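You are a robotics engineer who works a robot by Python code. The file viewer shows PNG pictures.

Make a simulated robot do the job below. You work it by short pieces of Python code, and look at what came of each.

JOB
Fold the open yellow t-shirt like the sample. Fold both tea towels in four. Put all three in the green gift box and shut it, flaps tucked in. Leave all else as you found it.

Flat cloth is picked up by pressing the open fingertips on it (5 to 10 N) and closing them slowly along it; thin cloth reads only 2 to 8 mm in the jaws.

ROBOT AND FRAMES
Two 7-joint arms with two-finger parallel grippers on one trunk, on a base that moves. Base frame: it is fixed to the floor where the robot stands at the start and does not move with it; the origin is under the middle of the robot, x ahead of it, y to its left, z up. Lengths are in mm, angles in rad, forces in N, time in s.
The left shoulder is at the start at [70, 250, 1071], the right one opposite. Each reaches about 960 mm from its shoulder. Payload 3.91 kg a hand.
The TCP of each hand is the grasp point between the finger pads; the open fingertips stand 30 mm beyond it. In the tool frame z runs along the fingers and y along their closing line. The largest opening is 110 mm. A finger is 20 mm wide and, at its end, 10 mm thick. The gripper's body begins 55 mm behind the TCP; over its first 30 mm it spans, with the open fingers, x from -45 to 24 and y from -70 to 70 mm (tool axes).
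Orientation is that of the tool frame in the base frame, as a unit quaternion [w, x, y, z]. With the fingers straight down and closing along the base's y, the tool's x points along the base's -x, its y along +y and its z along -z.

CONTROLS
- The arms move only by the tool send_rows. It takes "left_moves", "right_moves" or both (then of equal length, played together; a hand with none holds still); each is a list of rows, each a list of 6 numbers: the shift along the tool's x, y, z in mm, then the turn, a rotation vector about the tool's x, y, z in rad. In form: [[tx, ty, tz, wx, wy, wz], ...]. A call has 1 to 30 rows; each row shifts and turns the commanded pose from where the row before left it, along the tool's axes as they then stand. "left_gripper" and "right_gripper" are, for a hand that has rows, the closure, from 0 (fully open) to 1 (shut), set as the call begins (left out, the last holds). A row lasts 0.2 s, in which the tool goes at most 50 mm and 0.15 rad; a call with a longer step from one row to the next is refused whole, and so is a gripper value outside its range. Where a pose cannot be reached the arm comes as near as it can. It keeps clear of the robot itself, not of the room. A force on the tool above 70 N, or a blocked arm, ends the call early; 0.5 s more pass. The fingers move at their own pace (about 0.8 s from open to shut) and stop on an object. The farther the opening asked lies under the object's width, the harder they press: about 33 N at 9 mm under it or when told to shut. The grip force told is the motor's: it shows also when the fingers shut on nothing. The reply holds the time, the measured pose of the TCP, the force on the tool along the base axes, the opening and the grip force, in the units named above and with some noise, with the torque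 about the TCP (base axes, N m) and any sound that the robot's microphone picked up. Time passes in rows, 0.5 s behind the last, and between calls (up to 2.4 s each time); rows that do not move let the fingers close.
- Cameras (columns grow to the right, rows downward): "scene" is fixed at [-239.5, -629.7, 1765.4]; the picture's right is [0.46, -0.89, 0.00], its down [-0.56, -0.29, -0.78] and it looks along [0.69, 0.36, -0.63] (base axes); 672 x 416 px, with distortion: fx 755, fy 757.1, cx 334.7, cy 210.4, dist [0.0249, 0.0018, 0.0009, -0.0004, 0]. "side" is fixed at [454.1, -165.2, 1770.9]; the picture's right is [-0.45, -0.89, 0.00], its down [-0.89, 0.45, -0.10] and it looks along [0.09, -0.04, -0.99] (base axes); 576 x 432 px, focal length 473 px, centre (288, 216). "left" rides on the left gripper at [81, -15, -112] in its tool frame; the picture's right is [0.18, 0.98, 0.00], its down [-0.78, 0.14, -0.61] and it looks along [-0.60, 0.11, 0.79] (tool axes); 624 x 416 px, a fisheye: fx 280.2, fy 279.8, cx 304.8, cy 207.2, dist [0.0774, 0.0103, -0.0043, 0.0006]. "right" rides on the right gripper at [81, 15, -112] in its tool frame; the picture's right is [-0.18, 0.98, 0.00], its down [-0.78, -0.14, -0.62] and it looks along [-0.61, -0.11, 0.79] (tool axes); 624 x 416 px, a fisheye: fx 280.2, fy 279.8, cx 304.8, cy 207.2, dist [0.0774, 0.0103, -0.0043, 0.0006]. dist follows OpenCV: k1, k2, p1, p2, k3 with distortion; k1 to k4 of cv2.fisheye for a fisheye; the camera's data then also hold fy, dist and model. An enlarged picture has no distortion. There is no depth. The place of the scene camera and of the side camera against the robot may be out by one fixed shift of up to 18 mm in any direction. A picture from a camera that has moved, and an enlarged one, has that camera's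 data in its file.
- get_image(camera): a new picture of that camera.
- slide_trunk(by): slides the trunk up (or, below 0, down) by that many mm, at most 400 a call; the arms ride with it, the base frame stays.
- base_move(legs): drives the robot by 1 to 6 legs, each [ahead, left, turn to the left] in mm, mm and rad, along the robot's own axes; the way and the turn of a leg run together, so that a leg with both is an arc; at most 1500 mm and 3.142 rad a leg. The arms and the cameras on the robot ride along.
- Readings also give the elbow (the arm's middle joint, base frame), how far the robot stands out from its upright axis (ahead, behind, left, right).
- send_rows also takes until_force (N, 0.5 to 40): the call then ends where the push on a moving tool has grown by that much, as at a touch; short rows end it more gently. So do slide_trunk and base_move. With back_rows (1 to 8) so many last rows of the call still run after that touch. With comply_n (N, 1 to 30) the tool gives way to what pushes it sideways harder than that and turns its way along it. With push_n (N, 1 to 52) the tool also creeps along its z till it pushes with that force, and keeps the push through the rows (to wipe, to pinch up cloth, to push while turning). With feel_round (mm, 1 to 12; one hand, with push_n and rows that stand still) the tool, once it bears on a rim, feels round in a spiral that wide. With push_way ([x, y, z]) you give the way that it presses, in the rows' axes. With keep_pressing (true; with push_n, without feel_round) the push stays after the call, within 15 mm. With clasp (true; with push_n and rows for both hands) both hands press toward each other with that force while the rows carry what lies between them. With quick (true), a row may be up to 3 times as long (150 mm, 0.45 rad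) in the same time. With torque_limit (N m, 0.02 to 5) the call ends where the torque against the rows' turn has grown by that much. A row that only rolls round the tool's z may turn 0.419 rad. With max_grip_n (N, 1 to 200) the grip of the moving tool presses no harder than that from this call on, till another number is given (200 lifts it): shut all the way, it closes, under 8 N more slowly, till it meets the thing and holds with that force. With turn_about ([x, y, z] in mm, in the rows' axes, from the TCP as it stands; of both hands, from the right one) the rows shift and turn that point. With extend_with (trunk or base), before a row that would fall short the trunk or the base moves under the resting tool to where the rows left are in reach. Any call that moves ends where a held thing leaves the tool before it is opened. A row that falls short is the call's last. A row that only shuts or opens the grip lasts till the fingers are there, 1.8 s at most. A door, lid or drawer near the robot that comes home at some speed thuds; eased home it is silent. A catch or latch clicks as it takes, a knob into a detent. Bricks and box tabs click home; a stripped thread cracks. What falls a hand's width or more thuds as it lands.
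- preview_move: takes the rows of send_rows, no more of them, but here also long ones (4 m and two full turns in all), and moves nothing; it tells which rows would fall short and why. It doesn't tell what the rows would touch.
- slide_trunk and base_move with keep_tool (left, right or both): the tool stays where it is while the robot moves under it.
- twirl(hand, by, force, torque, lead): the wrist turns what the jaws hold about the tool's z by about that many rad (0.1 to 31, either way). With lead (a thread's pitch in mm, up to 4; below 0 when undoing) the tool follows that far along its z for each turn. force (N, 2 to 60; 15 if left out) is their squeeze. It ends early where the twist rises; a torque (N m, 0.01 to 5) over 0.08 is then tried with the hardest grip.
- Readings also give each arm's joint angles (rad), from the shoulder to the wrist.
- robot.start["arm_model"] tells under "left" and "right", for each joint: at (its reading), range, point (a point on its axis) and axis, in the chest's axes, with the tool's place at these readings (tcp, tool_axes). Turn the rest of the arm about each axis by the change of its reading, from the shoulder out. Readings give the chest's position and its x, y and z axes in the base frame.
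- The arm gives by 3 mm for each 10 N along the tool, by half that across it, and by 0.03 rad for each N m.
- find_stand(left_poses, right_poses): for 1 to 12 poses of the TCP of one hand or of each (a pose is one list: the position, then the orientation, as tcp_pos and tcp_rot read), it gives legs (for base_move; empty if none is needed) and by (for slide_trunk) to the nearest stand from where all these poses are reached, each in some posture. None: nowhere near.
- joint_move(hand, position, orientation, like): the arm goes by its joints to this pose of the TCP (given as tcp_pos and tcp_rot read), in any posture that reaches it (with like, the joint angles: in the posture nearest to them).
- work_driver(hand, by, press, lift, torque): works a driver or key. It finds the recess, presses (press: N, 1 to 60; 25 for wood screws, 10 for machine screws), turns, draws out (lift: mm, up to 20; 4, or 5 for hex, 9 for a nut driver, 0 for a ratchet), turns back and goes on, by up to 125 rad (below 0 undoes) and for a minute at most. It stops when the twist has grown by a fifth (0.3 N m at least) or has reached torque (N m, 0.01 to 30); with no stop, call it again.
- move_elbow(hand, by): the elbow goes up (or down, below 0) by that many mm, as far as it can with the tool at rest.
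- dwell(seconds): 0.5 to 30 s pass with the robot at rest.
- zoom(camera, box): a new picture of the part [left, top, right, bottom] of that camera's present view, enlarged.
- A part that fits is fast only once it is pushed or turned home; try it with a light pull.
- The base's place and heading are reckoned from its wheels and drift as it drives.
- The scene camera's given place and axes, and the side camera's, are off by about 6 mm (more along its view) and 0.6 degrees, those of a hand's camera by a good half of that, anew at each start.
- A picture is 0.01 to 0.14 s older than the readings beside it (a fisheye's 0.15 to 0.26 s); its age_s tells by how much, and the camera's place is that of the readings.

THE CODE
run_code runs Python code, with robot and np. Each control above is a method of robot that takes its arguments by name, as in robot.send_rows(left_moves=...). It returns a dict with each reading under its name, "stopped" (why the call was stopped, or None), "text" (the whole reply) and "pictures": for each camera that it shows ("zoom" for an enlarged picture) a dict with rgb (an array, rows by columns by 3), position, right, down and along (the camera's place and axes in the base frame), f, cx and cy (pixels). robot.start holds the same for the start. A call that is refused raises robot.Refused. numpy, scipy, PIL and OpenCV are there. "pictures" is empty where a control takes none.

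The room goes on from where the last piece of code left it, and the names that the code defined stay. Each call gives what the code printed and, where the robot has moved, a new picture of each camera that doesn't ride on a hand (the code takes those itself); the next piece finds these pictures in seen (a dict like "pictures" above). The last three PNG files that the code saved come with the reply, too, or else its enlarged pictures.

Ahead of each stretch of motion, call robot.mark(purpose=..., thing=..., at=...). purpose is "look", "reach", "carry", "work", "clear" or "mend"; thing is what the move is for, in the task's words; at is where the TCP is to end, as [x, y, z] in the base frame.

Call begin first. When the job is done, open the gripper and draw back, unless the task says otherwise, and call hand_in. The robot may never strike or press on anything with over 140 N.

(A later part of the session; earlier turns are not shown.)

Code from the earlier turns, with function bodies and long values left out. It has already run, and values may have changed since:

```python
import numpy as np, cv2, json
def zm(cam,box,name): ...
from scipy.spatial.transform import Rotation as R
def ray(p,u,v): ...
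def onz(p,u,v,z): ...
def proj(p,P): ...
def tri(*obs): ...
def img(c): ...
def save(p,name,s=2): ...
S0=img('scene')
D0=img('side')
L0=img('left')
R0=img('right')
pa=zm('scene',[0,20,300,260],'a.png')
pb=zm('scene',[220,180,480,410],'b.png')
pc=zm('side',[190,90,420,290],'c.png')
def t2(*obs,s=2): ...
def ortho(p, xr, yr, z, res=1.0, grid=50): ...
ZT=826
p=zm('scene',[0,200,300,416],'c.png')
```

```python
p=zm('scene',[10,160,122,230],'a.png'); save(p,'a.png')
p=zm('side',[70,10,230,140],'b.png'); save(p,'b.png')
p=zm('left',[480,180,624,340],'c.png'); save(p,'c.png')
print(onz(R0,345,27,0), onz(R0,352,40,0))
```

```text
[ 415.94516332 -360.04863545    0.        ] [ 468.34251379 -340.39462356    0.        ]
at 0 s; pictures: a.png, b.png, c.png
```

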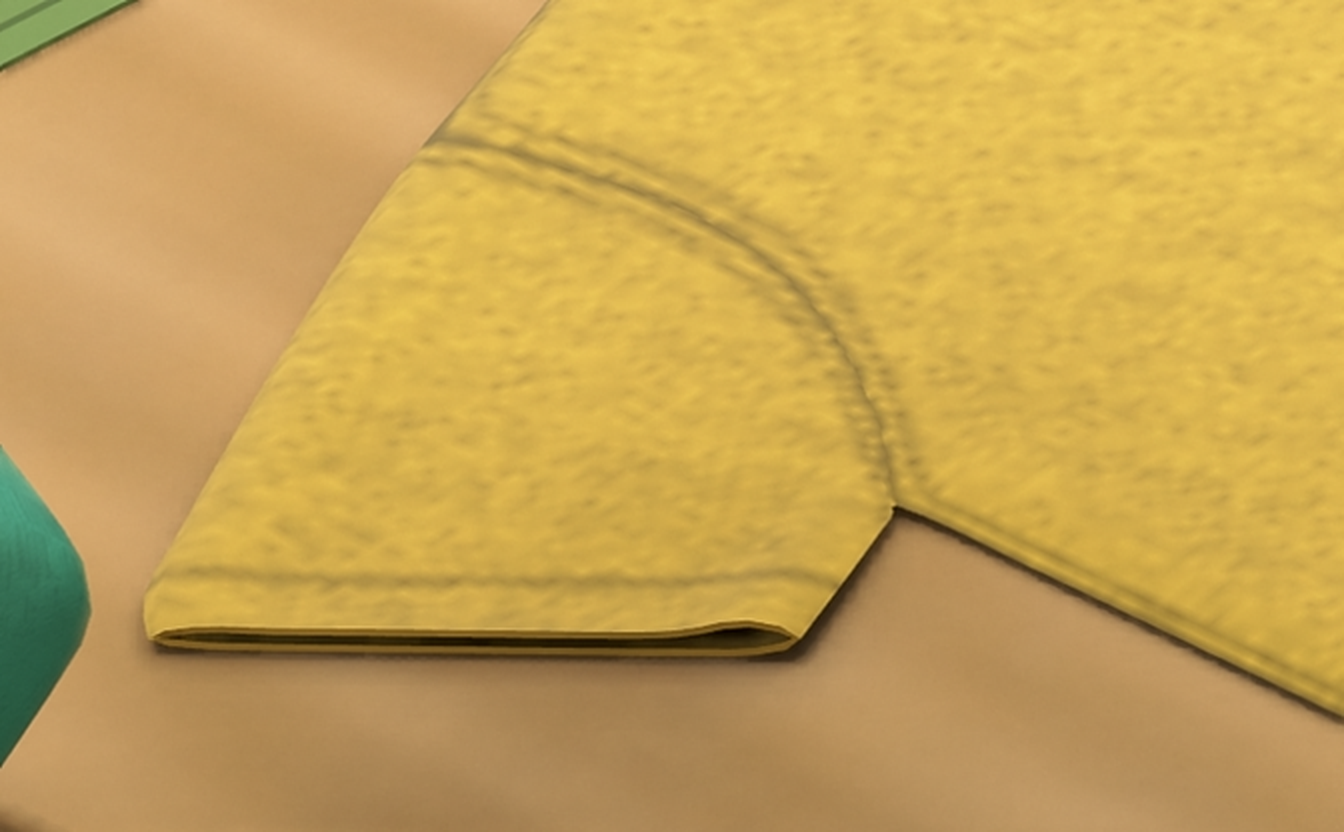

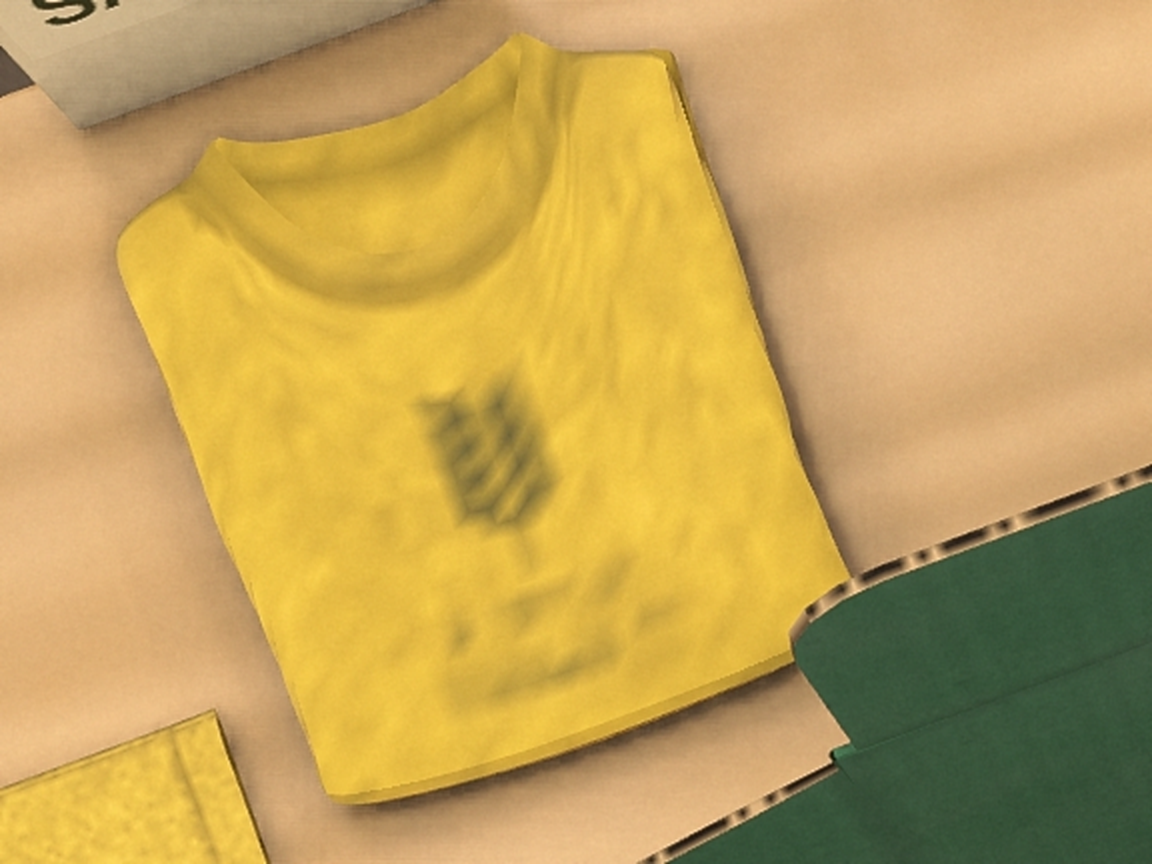

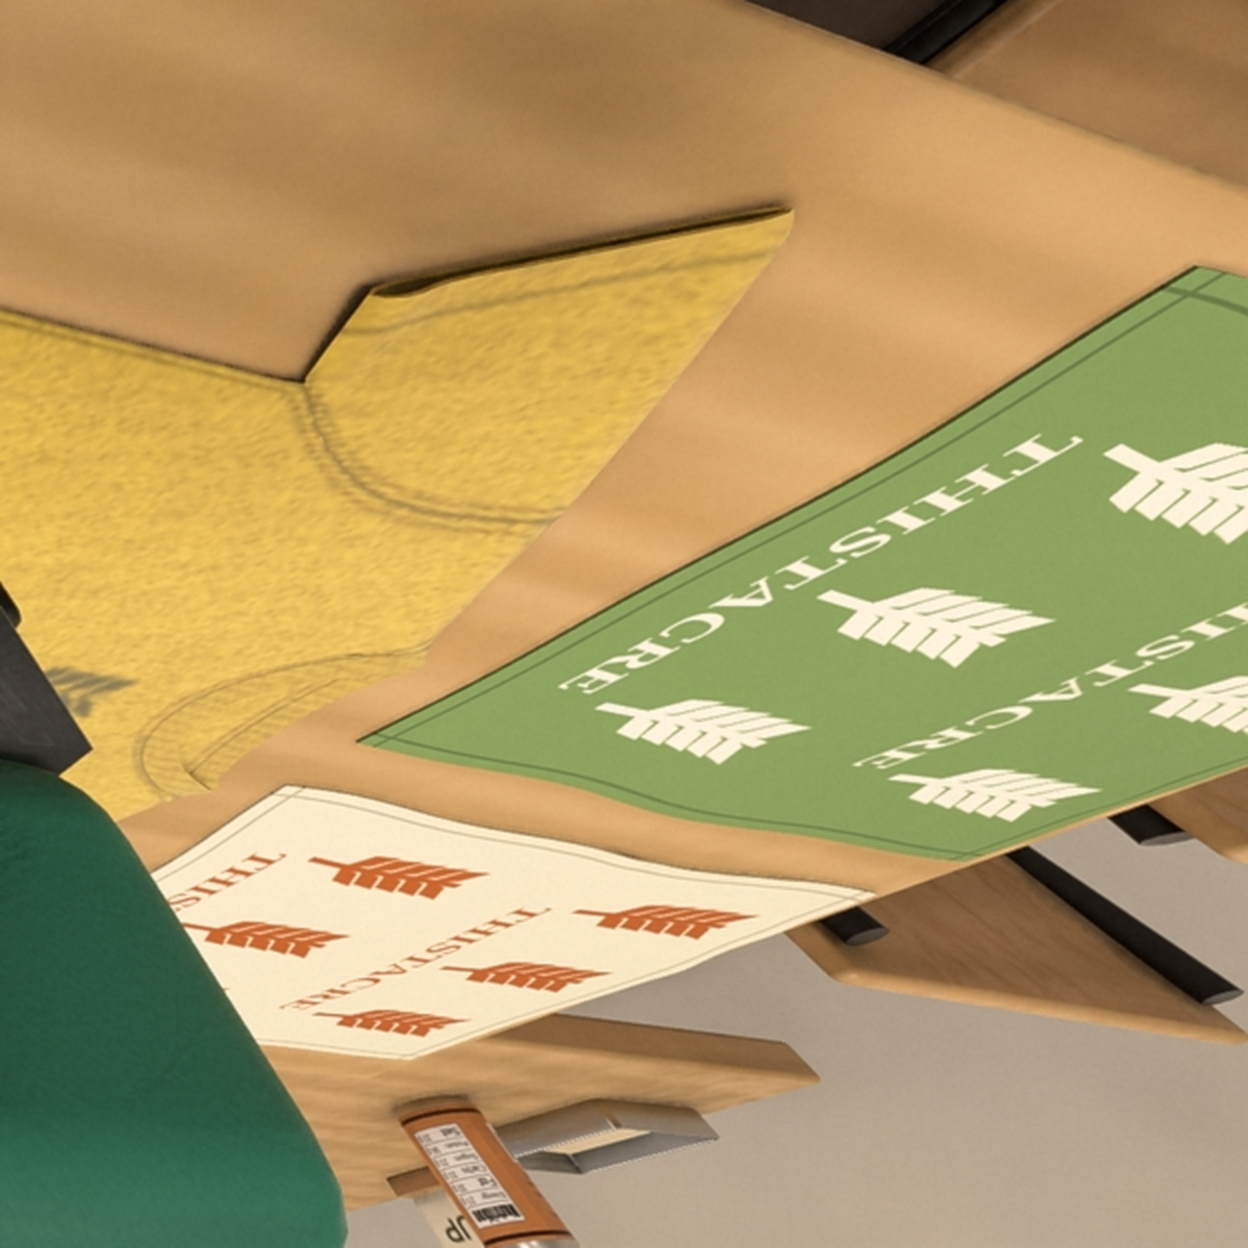

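```python
AM=robot.start['arm_model']
def q2R(q): return R.from_quat([q[1],q[2],q[3],q[0]]).as_matrix()
def R2q(M):
    q=R.from_matrix(M).as_quat(); return [float(q[3]),float(q[0]),float(q[1]),float(q[2])]
def fk(h,q):
    m=AM[h]; Rm=np.eye(3); t=np.zeros(3); pts=[];axs=[]
    for i in range(7):
        a=np.array(m['axis'][i]); a=a/np.linalg.norm(a); p=np.array(m['point'][i])
        pts.append(Rm@p+t); axs.append(Rm@a)
        Ri=R.from_rotvec(a*(q[i]-m['at'][i])).as_matrix()
        t=Rm@(p-Ri@p)+t; Rm=Rm@Ri
    return Rm@np.array(m['tcp'])+t, Rm@np.array(m['tool_axes']).T, np.array(pts), np.array(axs)
for h in ['left','right']:
    p,M,pts,axs=fk(h,np.zeros(7)); print(h,p.round(),'\n',M.round(2),'\n',pts.round(),'\n',axs.round(2))
st=dict(robot.start)
r=robot.preview_move(left_moves=[[0,100,0,0,0,0]])
print(r)
```

```text
left [  70.  250. -960.] 
 [[-1. -0.  0.]
 [-0.  1. -0.]
 [-0. -0. -1.]] 
 [[  66.  176.    0.]
 [  66.  252.    0.]
 [  67.  252. -120.]
 [  88.  251. -400.]
 [  68.  251. -518.]
 [  69.  250. -770.]
 [  69.  250. -825.]] 
 [[ 0. -1.  0.]
 [ 1.  0.  0.]
 [-0.  0.  1.]
 [-0. -1.  0.]
 [-0.  0.  1.]
 [-0. -1.  0.]
 [-0.  0.  1.]]
right [  70. -250. -959.] 
 [[-1.  0.  0.]
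 [ 0.  1. -0.]
 [-0. -0. -1.]] 
 [[  66. -173.    1.]
 [  67. -248.    1.]
 [  67. -248. -119.]
 [  88. -249. -399.]
 [  68. -249. -518.]
 [  69. -250. -769.]
 [  69. -250. -824.]] 
 [[ 0. -1.  0.]
 [-1.  0. -0.]
 [ 0. -0. -1.]
 [ 0. -1.  0.]
 [ 0. -0. -1.]
 [-0. -1.  0.]
 [ 0. -0. -1.]]
{'stopped': None, 'text': 'every row is in reach', 'every row is in reach': '', 'pictures': {}}
at 0 s; pictures: scene, side
```

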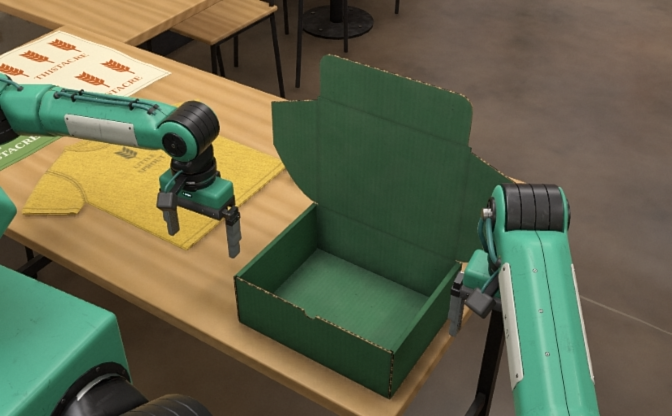

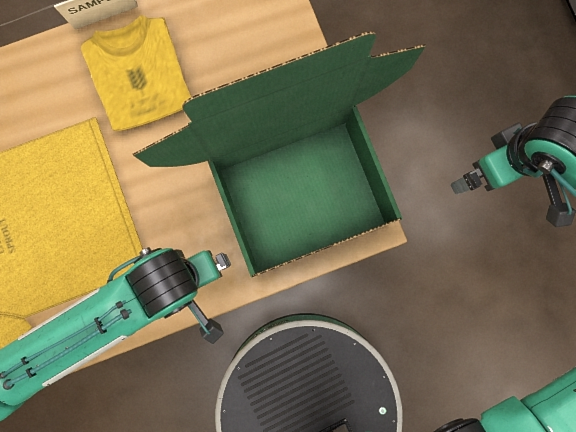

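```python
from scipy.spatial.transform import Slerp
from scipy.interpolate import PchipInterpolator
TH=-0.094
RT=R.from_rotvec([0,0,TH]).as_matrix()   # table axes (w ahead, u left, z) -> base
def B(w,u,z): return RT@np.array([w,u,z],float)
def Tt(P): return (RT.T@np.asarray(P,float))
def ori(zdir,xdir):
    z=np.array(zdir,float); z/=np.linalg.norm(z); x=np.array(xdir,float); x-=z*(x@z); x/=np.linalg.norm(x)
    return RT@np.stack([x,np.cross(z,x),z],1)
def upd(r):
    for k,v in r.items():
        if k not in('pictures',): st[k]=v
    return r
def pose(h): return np.array(st[h+'_tcp_pos'],float), q2R(st[h+'_tcp_rot'])
def show(r=None):
    if r is not None and r.get('stopped'): print('STOPPED:',r['stopped'])
    if r is not None:
        for l in r['text'].split('\n'):
            k=l.split(':')[0]
            if k not in robot.start or 'sound' in l: print('  >',l)
    for h in ['left','right']:
        p,M=pose(h)
        print(h,'wuz',Tt(p).round(1),'z',Tt(M[:,2]).round(2),'x',Tt(M[:,0]).round(2),'F',Tt(st[h+'_force']).round(1),'w',st[h+'_grip_width'],'gf',st[h+'_finger_force'],'elb',Tt(st[h+'_elbow']).round(),'q',np.round(st[h+'_joint angles'],2))
    print('t',st['time'],'base',Tt([*st['robot x, y, heading'][:2],0])[:2].round(),st['robot x, y, heading'][2],'chest z',st['chest position'][2])
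def to_rows(start,poses):
    p,M=start; rows=[]
    for p2,M2 in poses:
        rows.append([*(M.T@(p2-p)),*R.from_matrix(M.T@M2).as_rotvec()]); p,M=p2,M2
    return [[float(v) for v in r] for r in rows]
def sample(wps,step=35,astep=0.12,ease=True,smooth=True):
    # wps: dict hand -> list of (p,M), equal length, first is the start
    hs=list(wps); n=len(wps[hs[0]])
    seg=[]
    for i in range(n-1):
        seg.append(max(1e-3,max(max(np.linalg.norm(wps[h][i+1][0]-wps[h][i][0])/step, R.from_matrix(wps[h][i][1].T@wps[h][i+1][1]).magnitude()/astep) for h in hs)))
    tk=np.r_[0,np.cumsum(seg)]
    N=max(1,int(np.ceil(tk[-1]+(1 if ease else 0))))
    while True:
        wt=np.ones(N)
        if ease and N>=4: wt[0]=wt[-1]=0.5
        ts=np.cumsum(wt)/wt.sum()*tk[-1]; ts[-1]=tk[-1]
        out={};ok=True
        for h in hs:
            P=np.array([w[0] for w in wps[h]])
            if smooth and n>2: Pi=PchipInterpolator(tk,P)(ts)
            else: Pi=np.stack([np.interp(ts,tk,P[:,j]) for j in range(3)],1)
            Mi=Slerp(tk,R.from_matrix([w[1] for w in wps[h]]))(ts).as_matrix()
            out[h]=list(zip(Pi,Mi))
            rr=np.array(to_rows(wps[h][0],out[h]))
            if np.linalg.norm(rr[:,:3],axis=1).max()>49 or np.linalg.norm(rr[:,3:],axis=1).max()>0.148: ok=False
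        if ok: return out
        N+=1
def plan(left=None,right=None,**k):
    wps={}
    for h,l in (('left',left),('right',right)):
        if l is not None:
            s=pose(h); w=[s]
            for p,M in l: w.append((B(*p) if p is not None else w[-1][0], M if M is not None else w[-1][1]))
            wps[h]=w
    out=sample(wps,**k)
    return {h:to_rows(wps[h][0],out[h]) for h in wps}
def prev(left=None,right=None,**k):
    rows=plan(left,right,**k); n=len(next(iter(rows.values())))
    if n>30:
        k=dict(k); wps=None
        rr={}
        for h in rows:
            p,M=pose(h); ps=[]
            for r in rows[h]:
                p=p+M@np.array(r[:3]); M=M@R.from_rotvec(r[3:]).as_matrix(); ps.append((p,M))
            idx=np.unique(np.round(np.linspace(0,n-1,30)).astype(int)); rr[h]=to_rows(pose(h),[ps[i] for i in idx])
        rows=rr
    print(n,'rows:',robot.preview_move(**{h+'_moves':rows[h] for h in rows})['text'])
def go(left=None,right=None,lg=None,rg=None,step=35,astep=0.12,ease=True,smooth=True,hold=0,quiet=False,**kw):
    rows=plan(left,right,step=step,astep=astep,ease=ease,smooth=smooth)
    for h in rows: rows[h]+=[[0.]*6]*hold
    n=len(next(iter(rows.values()))); nc=int(np.ceil(n/30)); per=int(np.ceil(n/nc))
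    for i in range(0,n,per):
        a={h+'_moves':rows[h][i:i+per] for h in rows}
        if i==0:
            if lg is not None: a['left_gripper']=lg
            if rg is not None: a['right_gripper']=rg
        r=upd(robot.send_rows(**a,**kw))
        if r['stopped']: break
    if not quiet: show(r)
    return r
def G(width): return float(np.clip(1-width/110,0,1))
def orthoT(p,wr,ur,z,res=1.0,grid=50):
    q=dict(p)
    for k in('position','right','down','along'): q[k]=Tt(p[k])
    return ortho(q,wr,ur,z,res,grid)
robot.mark(purpose='reach',thing='open yellow t-shirt',at=[float(v) for v in B(698,543,1200)])
r=upd(robot.slide_trunk(by=250)); show(r)
tgt=B(200,540,0); c=R.from_rotvec([0,0,-TH/2]).apply(tgt)
r=upd(robot.base_move(legs=[[float(c[0]),float(c[1]),TH]])); show(r)
L1=img('left');R1=img('right')
save(L1,'a.png');save(R1,'b.png')
```

```text
left wuz [ 496.5   49.5 1199.8] z [-0.    0.01 -1.  ] x [-1.   -0.09  0.  ] F [-0.1 -0.3  0. ] w 110.0 gf 0.1 elb [ 414.  410. 1353.] q [ 1.65  0.35 -1.47  1.85  1.68 -1.68  1.5 ]
right wuz [ 483.1 -468.5 1280.3] z [-0.01 -0.   -1.  ] x [-1.   -0.09  0.01] F [-0.1  0.1 -0.2] w 110.0 gf 0.0 elb [ 169. -634. 1359.] q [ 2.57  1.48 -2.21  1.93 -1.36  1.88 -2.68]
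t 3.7 base [2. 2.] -0.002 chest z 1319.8
left wuz [ 692.5  525.2 1200.4] z [-0.    0.01 -1.  ] x [-1.  0.  0.] F [-0.1 -0.5  0.1] w 110.0 gf 0.0 elb [ 644.  891. 1353.] q [ 1.65  0.35 -1.47  1.85  1.68 -1.68  1.5 ]
right wuz [ 631.3   10.7 1281.5] z [-0.01 -0.   -1.  ] x [-1.    0.    0.01] F [-0.3 -0.1 -0.2] w 110.0 gf 0.0 elb [ 304. -125. 1359.] q [ 2.57  1.48 -2.21  1.93 -1.36  1.88 -2.68]
t 7.7 base [196. 520.] -0.095 chest z 1319.6
at 8 s; pictures: scene, side, a.png, b.png
```

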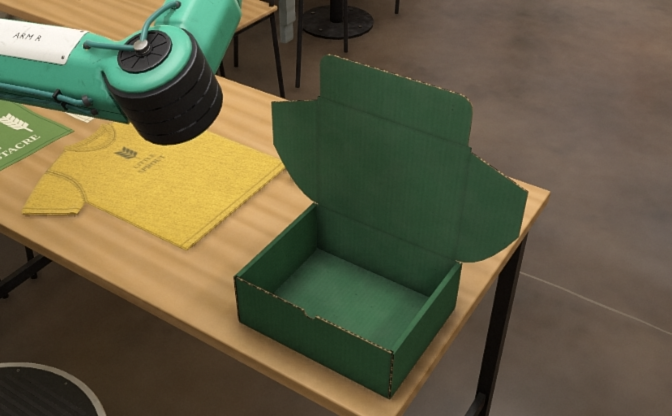

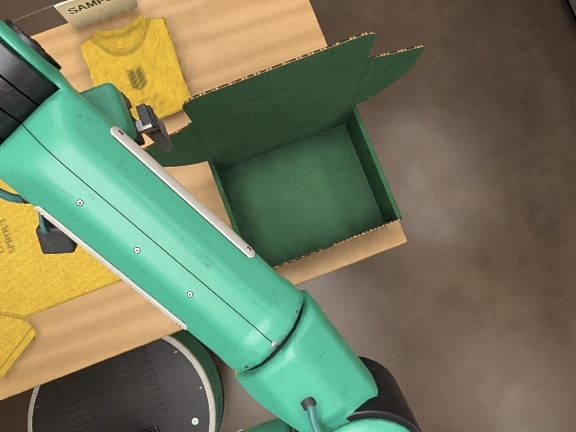

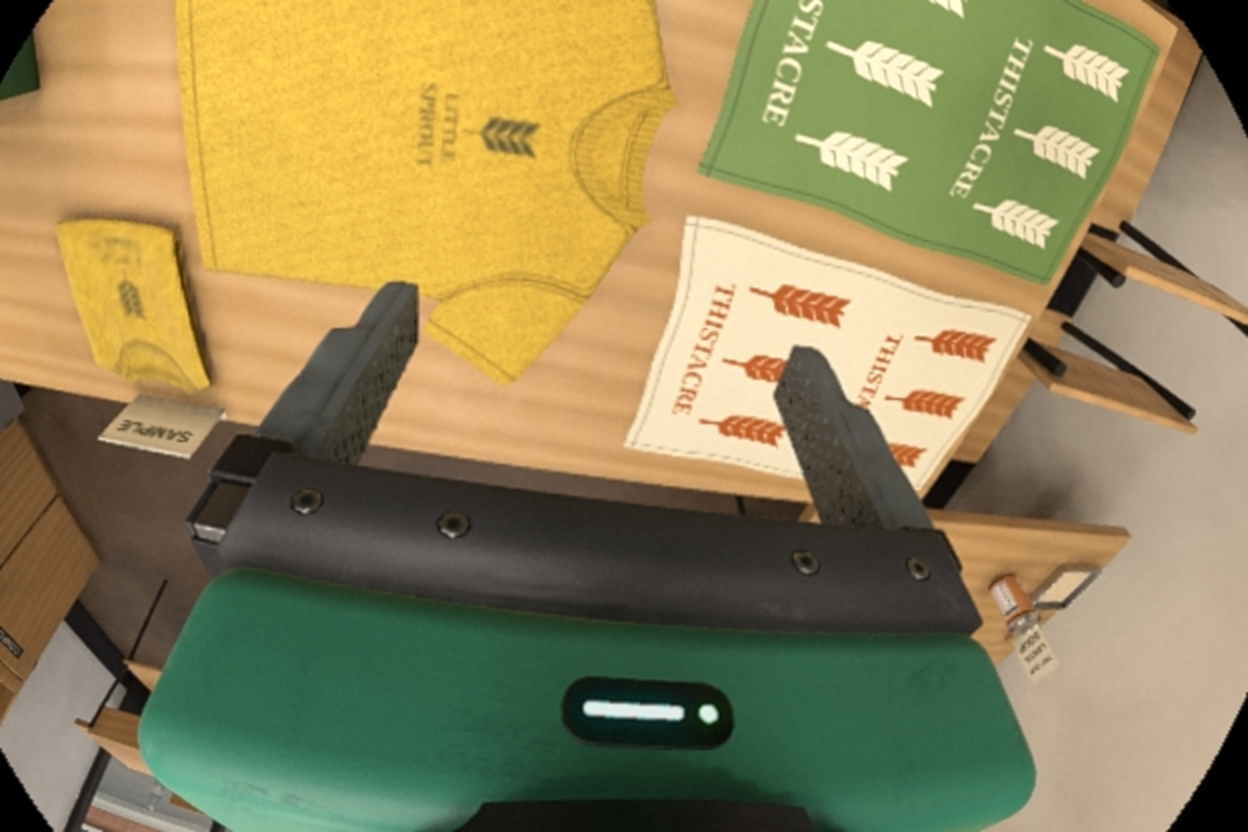

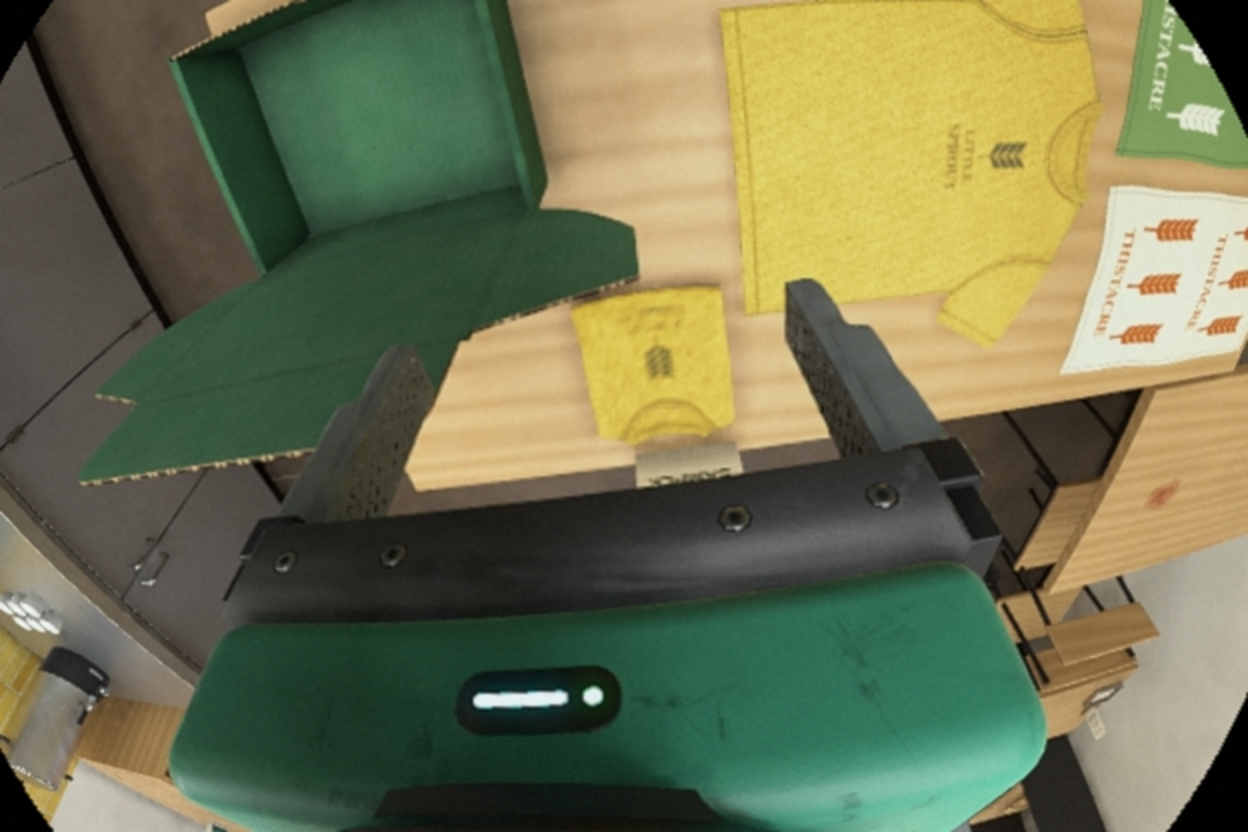

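```python
for n,a,b in [('hem far',(205,268),(746,314)),('sleeve tip',(511,384),(991,346)),('sleeve low',(428,323),(940,319)),('white near R',(686,216),(1112,186)),('white far R',(624,446),(1061,373)),('green far R',(698,174),(1117,155)),('neck near',(678,102),(1101,102)),('sample BL',(176,229),(721,288)),('sample BR',(58,223),(571,304))]:
    X,e=t2((L1,*a),(R1,*b)); print(n,Tt(X).round(1),e)
ZT=822
save(orthoT(L1,(400,1150),(-150,1150),ZT+3,1.0,50),'a.png',1)
save(orthoT(R1,(400,1150),(-400,900),ZT+3,1.0,50),'b.png',1)
save(orthoT(seen['scene'],(400,1150),(-400,900),ZT+3,1.0,50),'c.png',1)
```

```text
hem far [866.9 124.6 820. ] [1.0, 1.0]
sleeve tip [968.4 466.2 812.8] [0.5, 0.5]
sleeve low [907.7 375.  817.5] [3.8, 3.8]
white near R [752.7 607.9 816.5] [0.7, 0.7]
white far R [1032.7  603.8  815.3] [1.0, 1.0]
green far R [713.9 610.  813.1] [0.1, 0.1]
neck near [654.5 580.3 803.2] [2.5, 2.5]
sample BL [825.6  97.9 822.8] [3.1, 3.1]
sample BR [819.1 -70.7 825.7] [1.0, 1.0]
at 8 s; pictures: a.png, b.png, c.png
```

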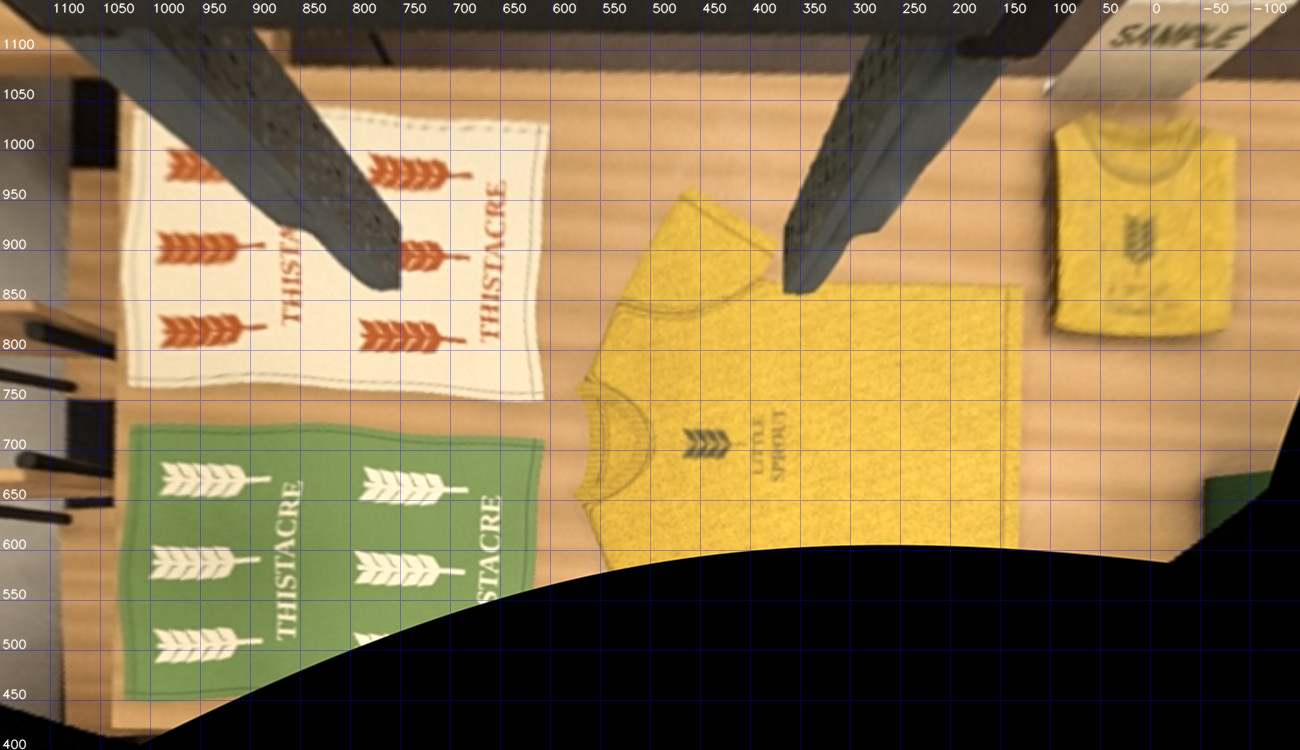

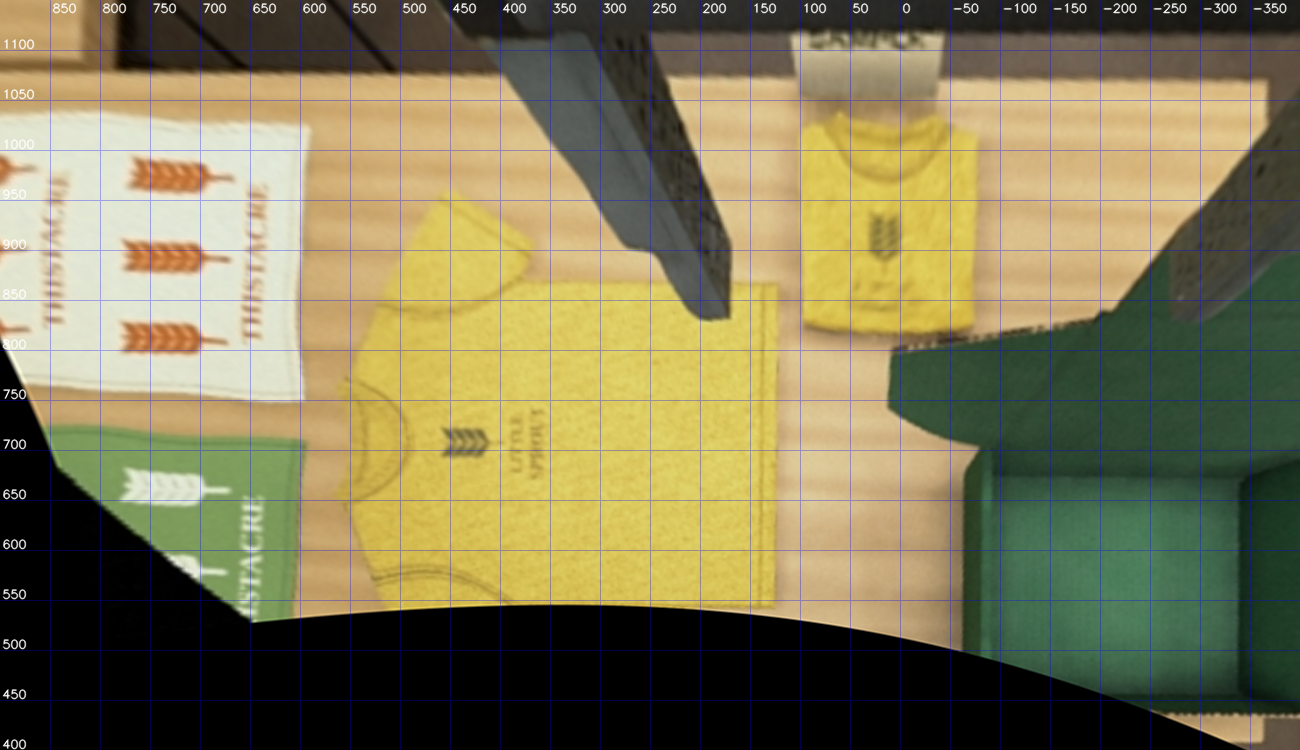

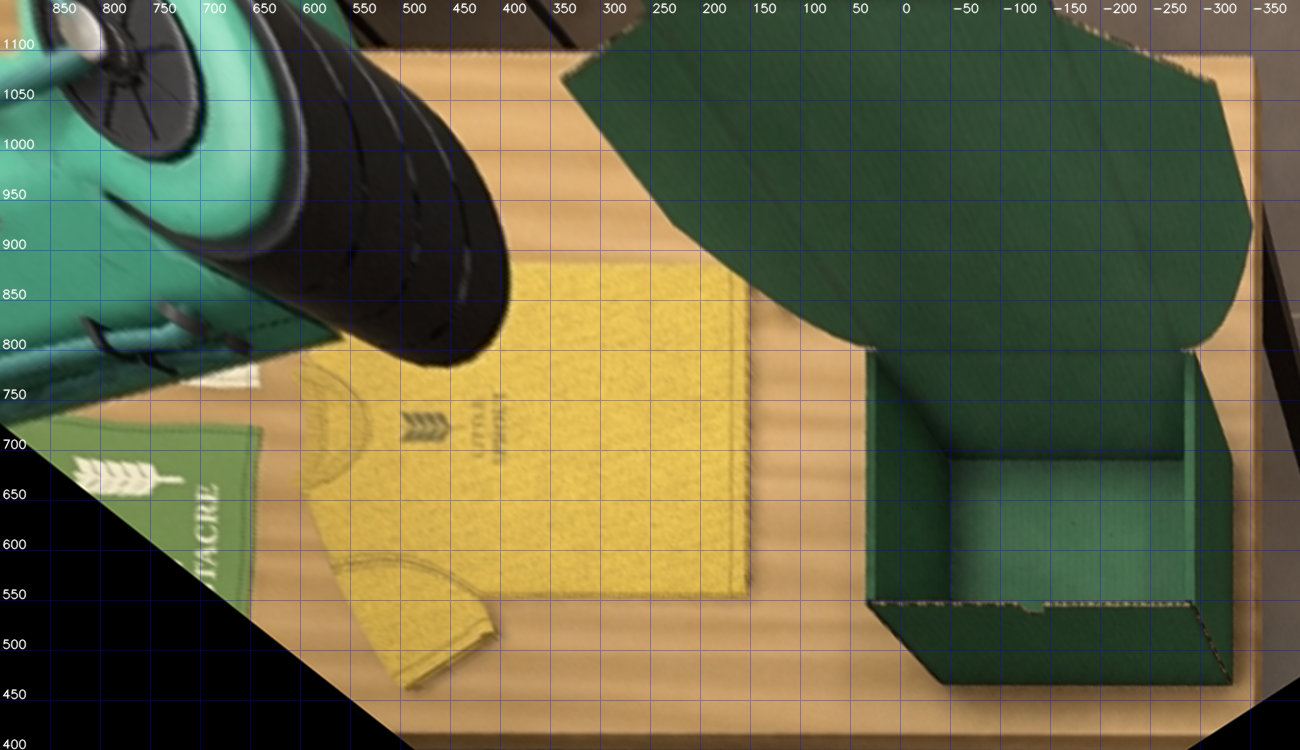

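```python
DN=(0,0,-1)
Mu=ori(DN,(0,1,0))
Mh=ori(DN,(-0.6,0.8,0))
Lw=[((730,535,1120),Mh),((792,545,1000),Mu),((792,545,915),Mu)]
Rw=[((670,135,1225),Mh),((792,140,1040),Mu),((792,140,915),Mu)]
prev(Lw,Rw)
robot.mark(purpose='reach',thing='open yellow t-shirt',at=[float(v) for v in B(792,545,848)])
r=go(Lw[:2],Rw[:2],lg=G(42),rg=G(42),step=42,astep=0.14)
L2=img('left');R2=img('right')
ZT=815
save(orthoT(L2,(500,1050),(250,750),ZT+4,0.6,50),'a.png',1)
save(orthoT(R2,(500,1050),(-100,400),ZT+4,0.6,50),'b.png',1)
```

```text
19 rows: every row is in reach
  > left joints allow a turn about the tool's z of: [2.618, -3.665]
  > right joints allow a turn about the tool's z of: [4.014, -1.92]
left wuz [ 792.1  546.8 1001.1] z [-0.  0. -1.] x [-0.  1.  0.] F [-0.1 -0.1 -0.1] w 42.4 gf 0.0 elb [ 642.  884. 1249.] q [ 1.39  0.33 -1.65  1.53  1.4  -1.43 -0.35]
right wuz [ 791.3  140.9 1040.7] z [ 0.  0. -1.] x [-0.  1.  0.] F [ 0.1 -0.1  0.4] w 42.4 gf 0.1 elb [ 501.  -46. 1375.] q [ 1.85  0.96 -2.19  1.68 -1.44  1.17 -0.93]
t 11.6 base [196. 520.] -0.095 chest z 1318.5
at 12 s; pictures: scene, side, a.png, b.png
```

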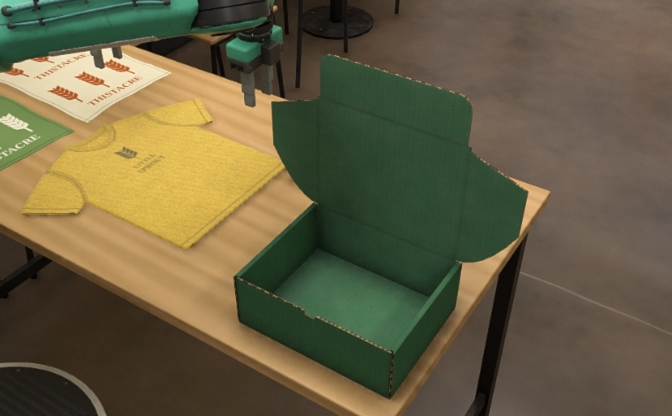

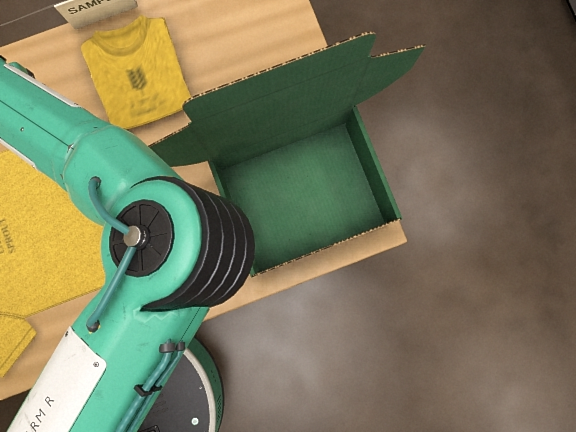

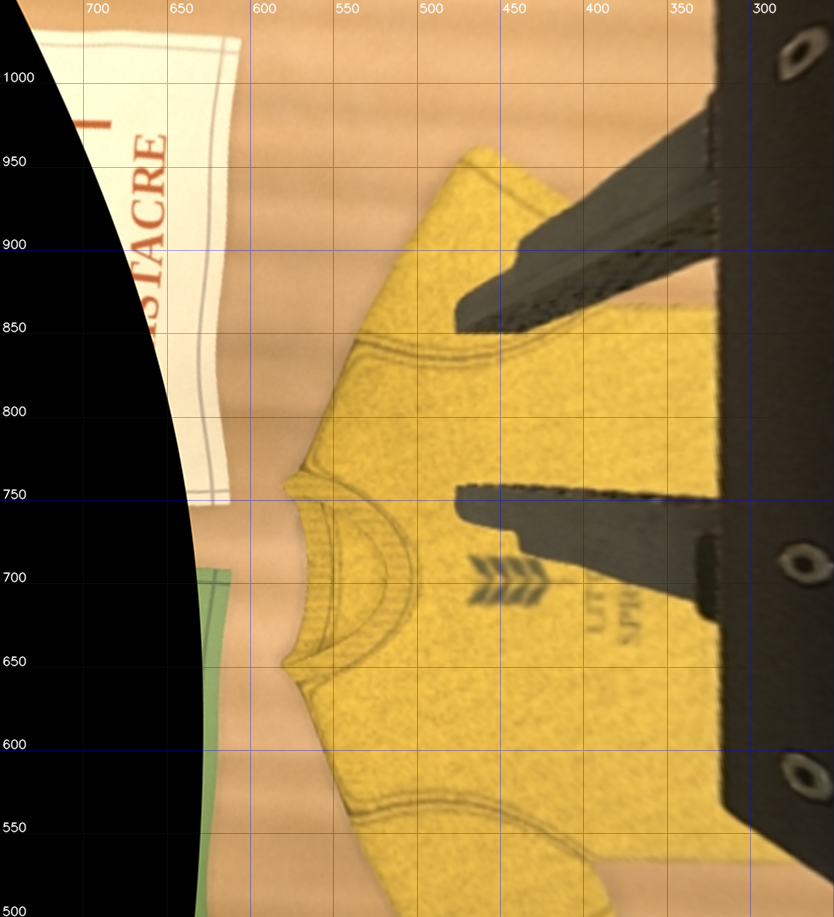

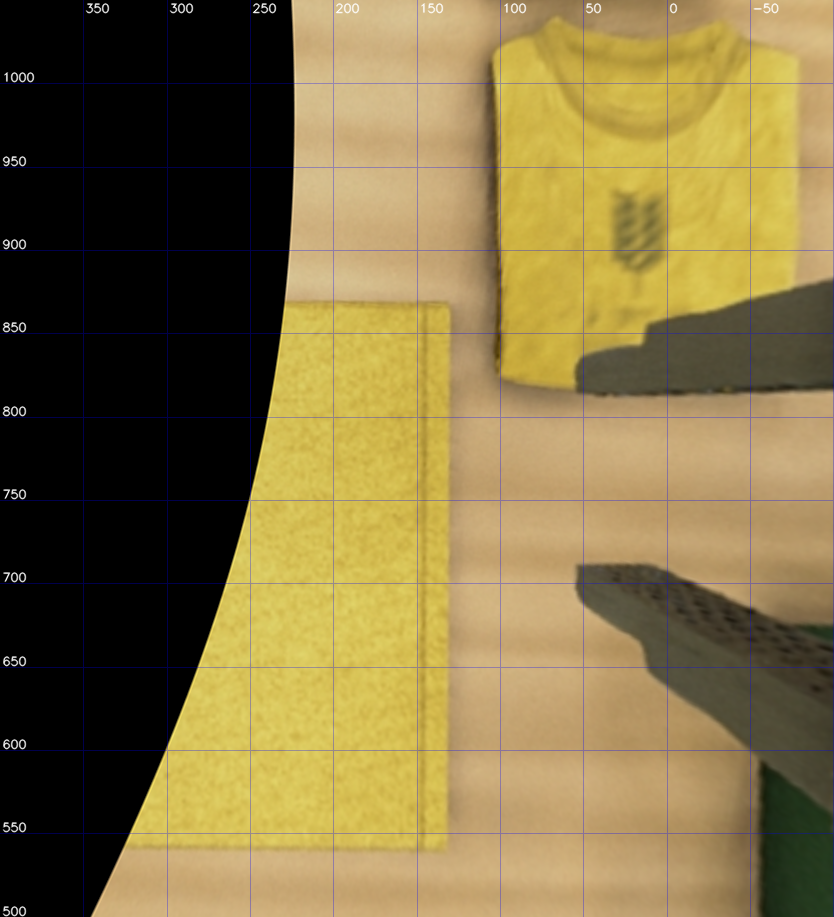

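```python
r=go([((788,540,864),Mu)],[((788,144,864),Mu)],step=38)
Z=[[0.]*6]
r=upd(robot.send_rows(left_moves=Z*8,right_moves=Z*8,push_n=7)); show(r)
L3=img('left');R3=img('right')
save(L3,'a.png');save(R3,'b.png')
```

```text
> left joints allow a turn about the tool's z of: [2.618, -4.014]
  > right joints allow a turn about the tool's z of: [3.84, -2.094]
left wuz [787.8 538.8 864.6] z [ 0.   -0.01 -1.  ] x [ 0.    1.   -0.01] F [-0.1 -0.3  0. ] w 42.4 gf 0.1 elb [ 631.  855. 1182.] q [ 1.22  0.26 -1.75  1.35  1.28 -1.24 -0.4 ]
right wuz [787.8 143.8 864. ] z [-0. -0. -1.] x [ 0.  1. -0.] F [-0.2  0.1  0. ] w 42.4 gf 0.0 elb [ 541.  -15. 1286.] q [ 1.49  0.84 -2.17  1.48 -1.58  0.91 -0.91]
t 14.0 base [196. 520.] -0.095 chest z 1319.1
  > left_mean force: [0.27, -0.27, 1.77]
  > right_mean force: [0.01, -0.06, 0.86]
  > left joints allow a turn about the tool's z of: [2.618, -4.014]
  > right joints allow a turn about the tool's z of: [3.84, -1.92]
left wuz [787.9 538.8 849.8] z [-0.   -0.01 -1.  ] x [ 0.01  1.   -0.01] F [ 0.9 -0.5  7.3] w 42.3 gf 0.1 elb [ 628.  851. 1173.] q [ 1.2   0.24 -1.76  1.32  1.27 -1.22 -0.42]
right wuz [787.8 144.1 847.4] z [ 0.   -0.01 -1.  ] x [ 0.    1.   -0.01] F [-0.7 -0.5  7.1] w 42.4 gf 0.1 elb [ 546.  -10. 1275.] q [ 1.45  0.82 -2.17  1.44 -1.58  0.88 -0.92]
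t 15.8 base [196. 520.] -0.095 chest z 1319.4
at 16 s; pictures: scene, side, a.png, b.png
```

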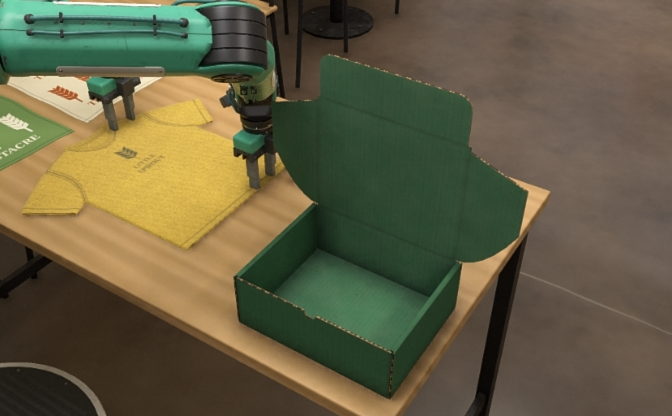

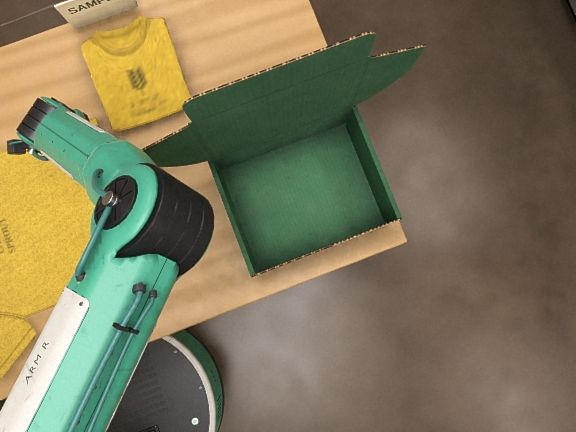

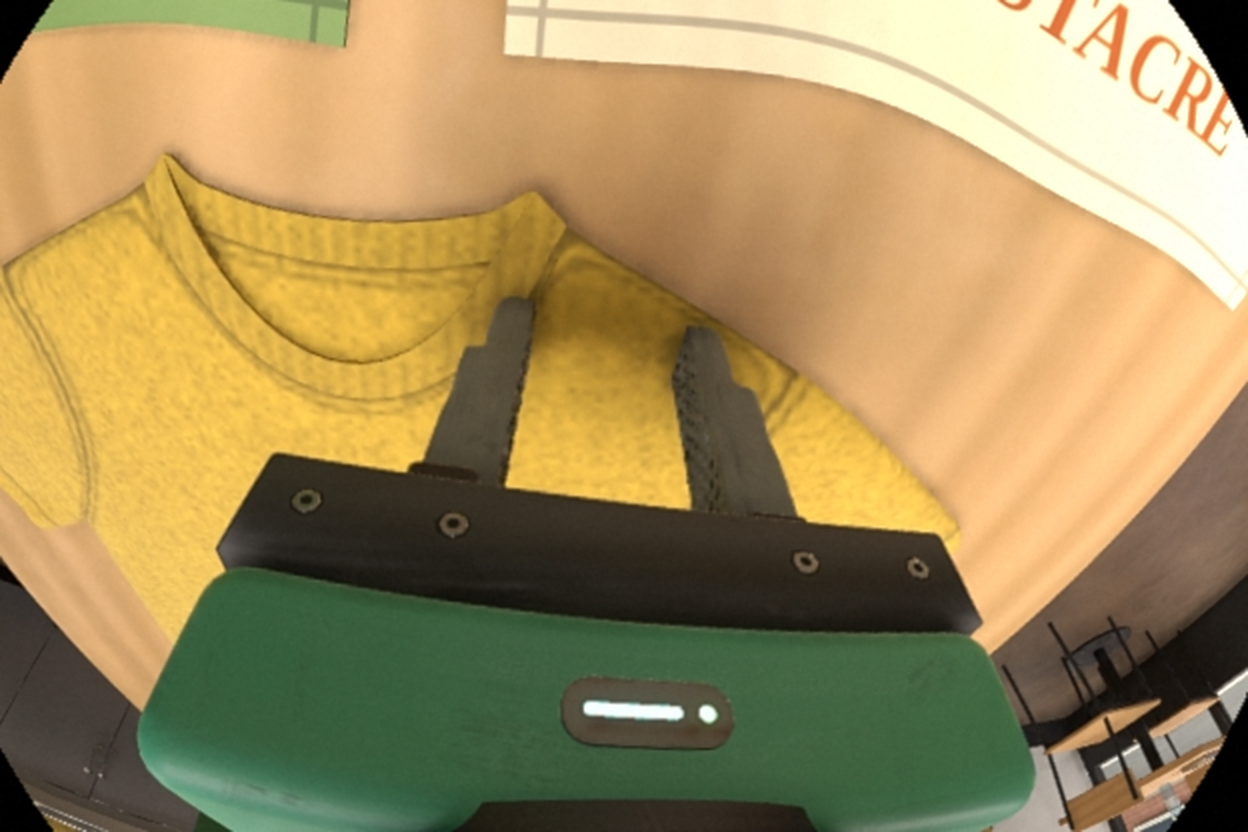

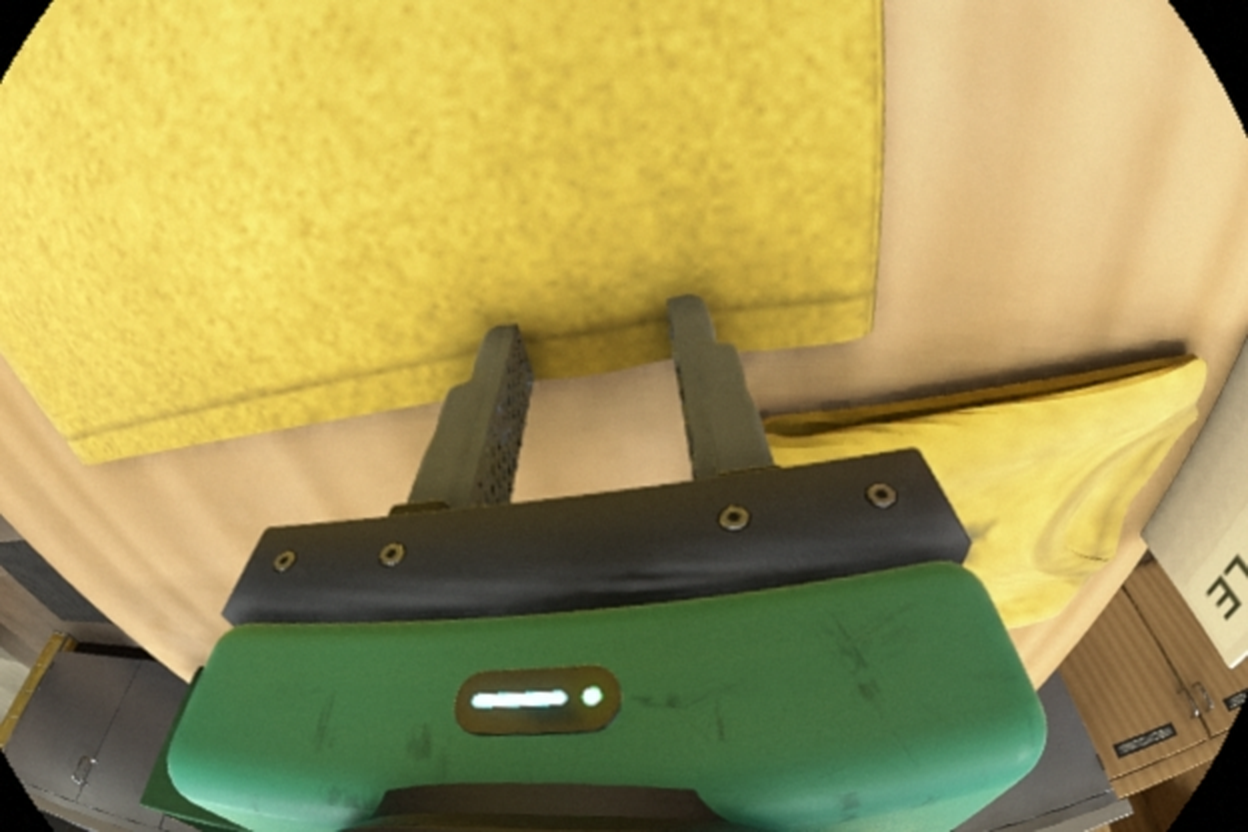

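```python
r=upd(robot.send_rows(left_moves=Z*7,right_moves=Z*7,push_n=7,left_gripper=1,right_gripper=1,max_grip_n=30)); show(r)
def hz(name1='a.png',name2='b.png',box=None):
    for h,n in(('left',name1),('right',name2)):
        p=robot.zoom(camera=h,box=box or [190,70,430,270])['pictures']['zoom']; save(p,n,1.4)
hz()
p=zm('scene',[190,100,310,220],'c.png'); save(p,'c.png',1.5)
```

```text
> left_mean force: [-0.56, -0.69, 6.88]
  > right_mean force: [-0.18, 0.96, 7.06]
  > left joints allow a turn about the tool's z of: [2.618, -4.014]
  > right joints allow a turn about the tool's z of: [3.84, -1.92]
left wuz [787.3 538.1 849.9] z [ 0.01  0.   -1.  ] x [0.01 1.   0.  ] F [-0.6 -0.6  8.8] w 4.6 gf 6.7 elb [ 628.  850. 1172.] q [ 1.2   0.24 -1.76  1.32  1.26 -1.22 -0.41]
right wuz [788.2 144.2 847.4] z [-0. -0. -1.] x [ 0.  1. -0.] F [-0.2  0.9  7.1] w 5.0 gf 7.0 elb [ 546.  -10. 1275.] q [ 1.45  0.82 -2.17  1.44 -1.58  0.88 -0.92]
t 22.3 base [196. 520.] -0.095 chest z 1319.2
at 22 s; pictures: scene, side, a.png, b.png, c.png
```

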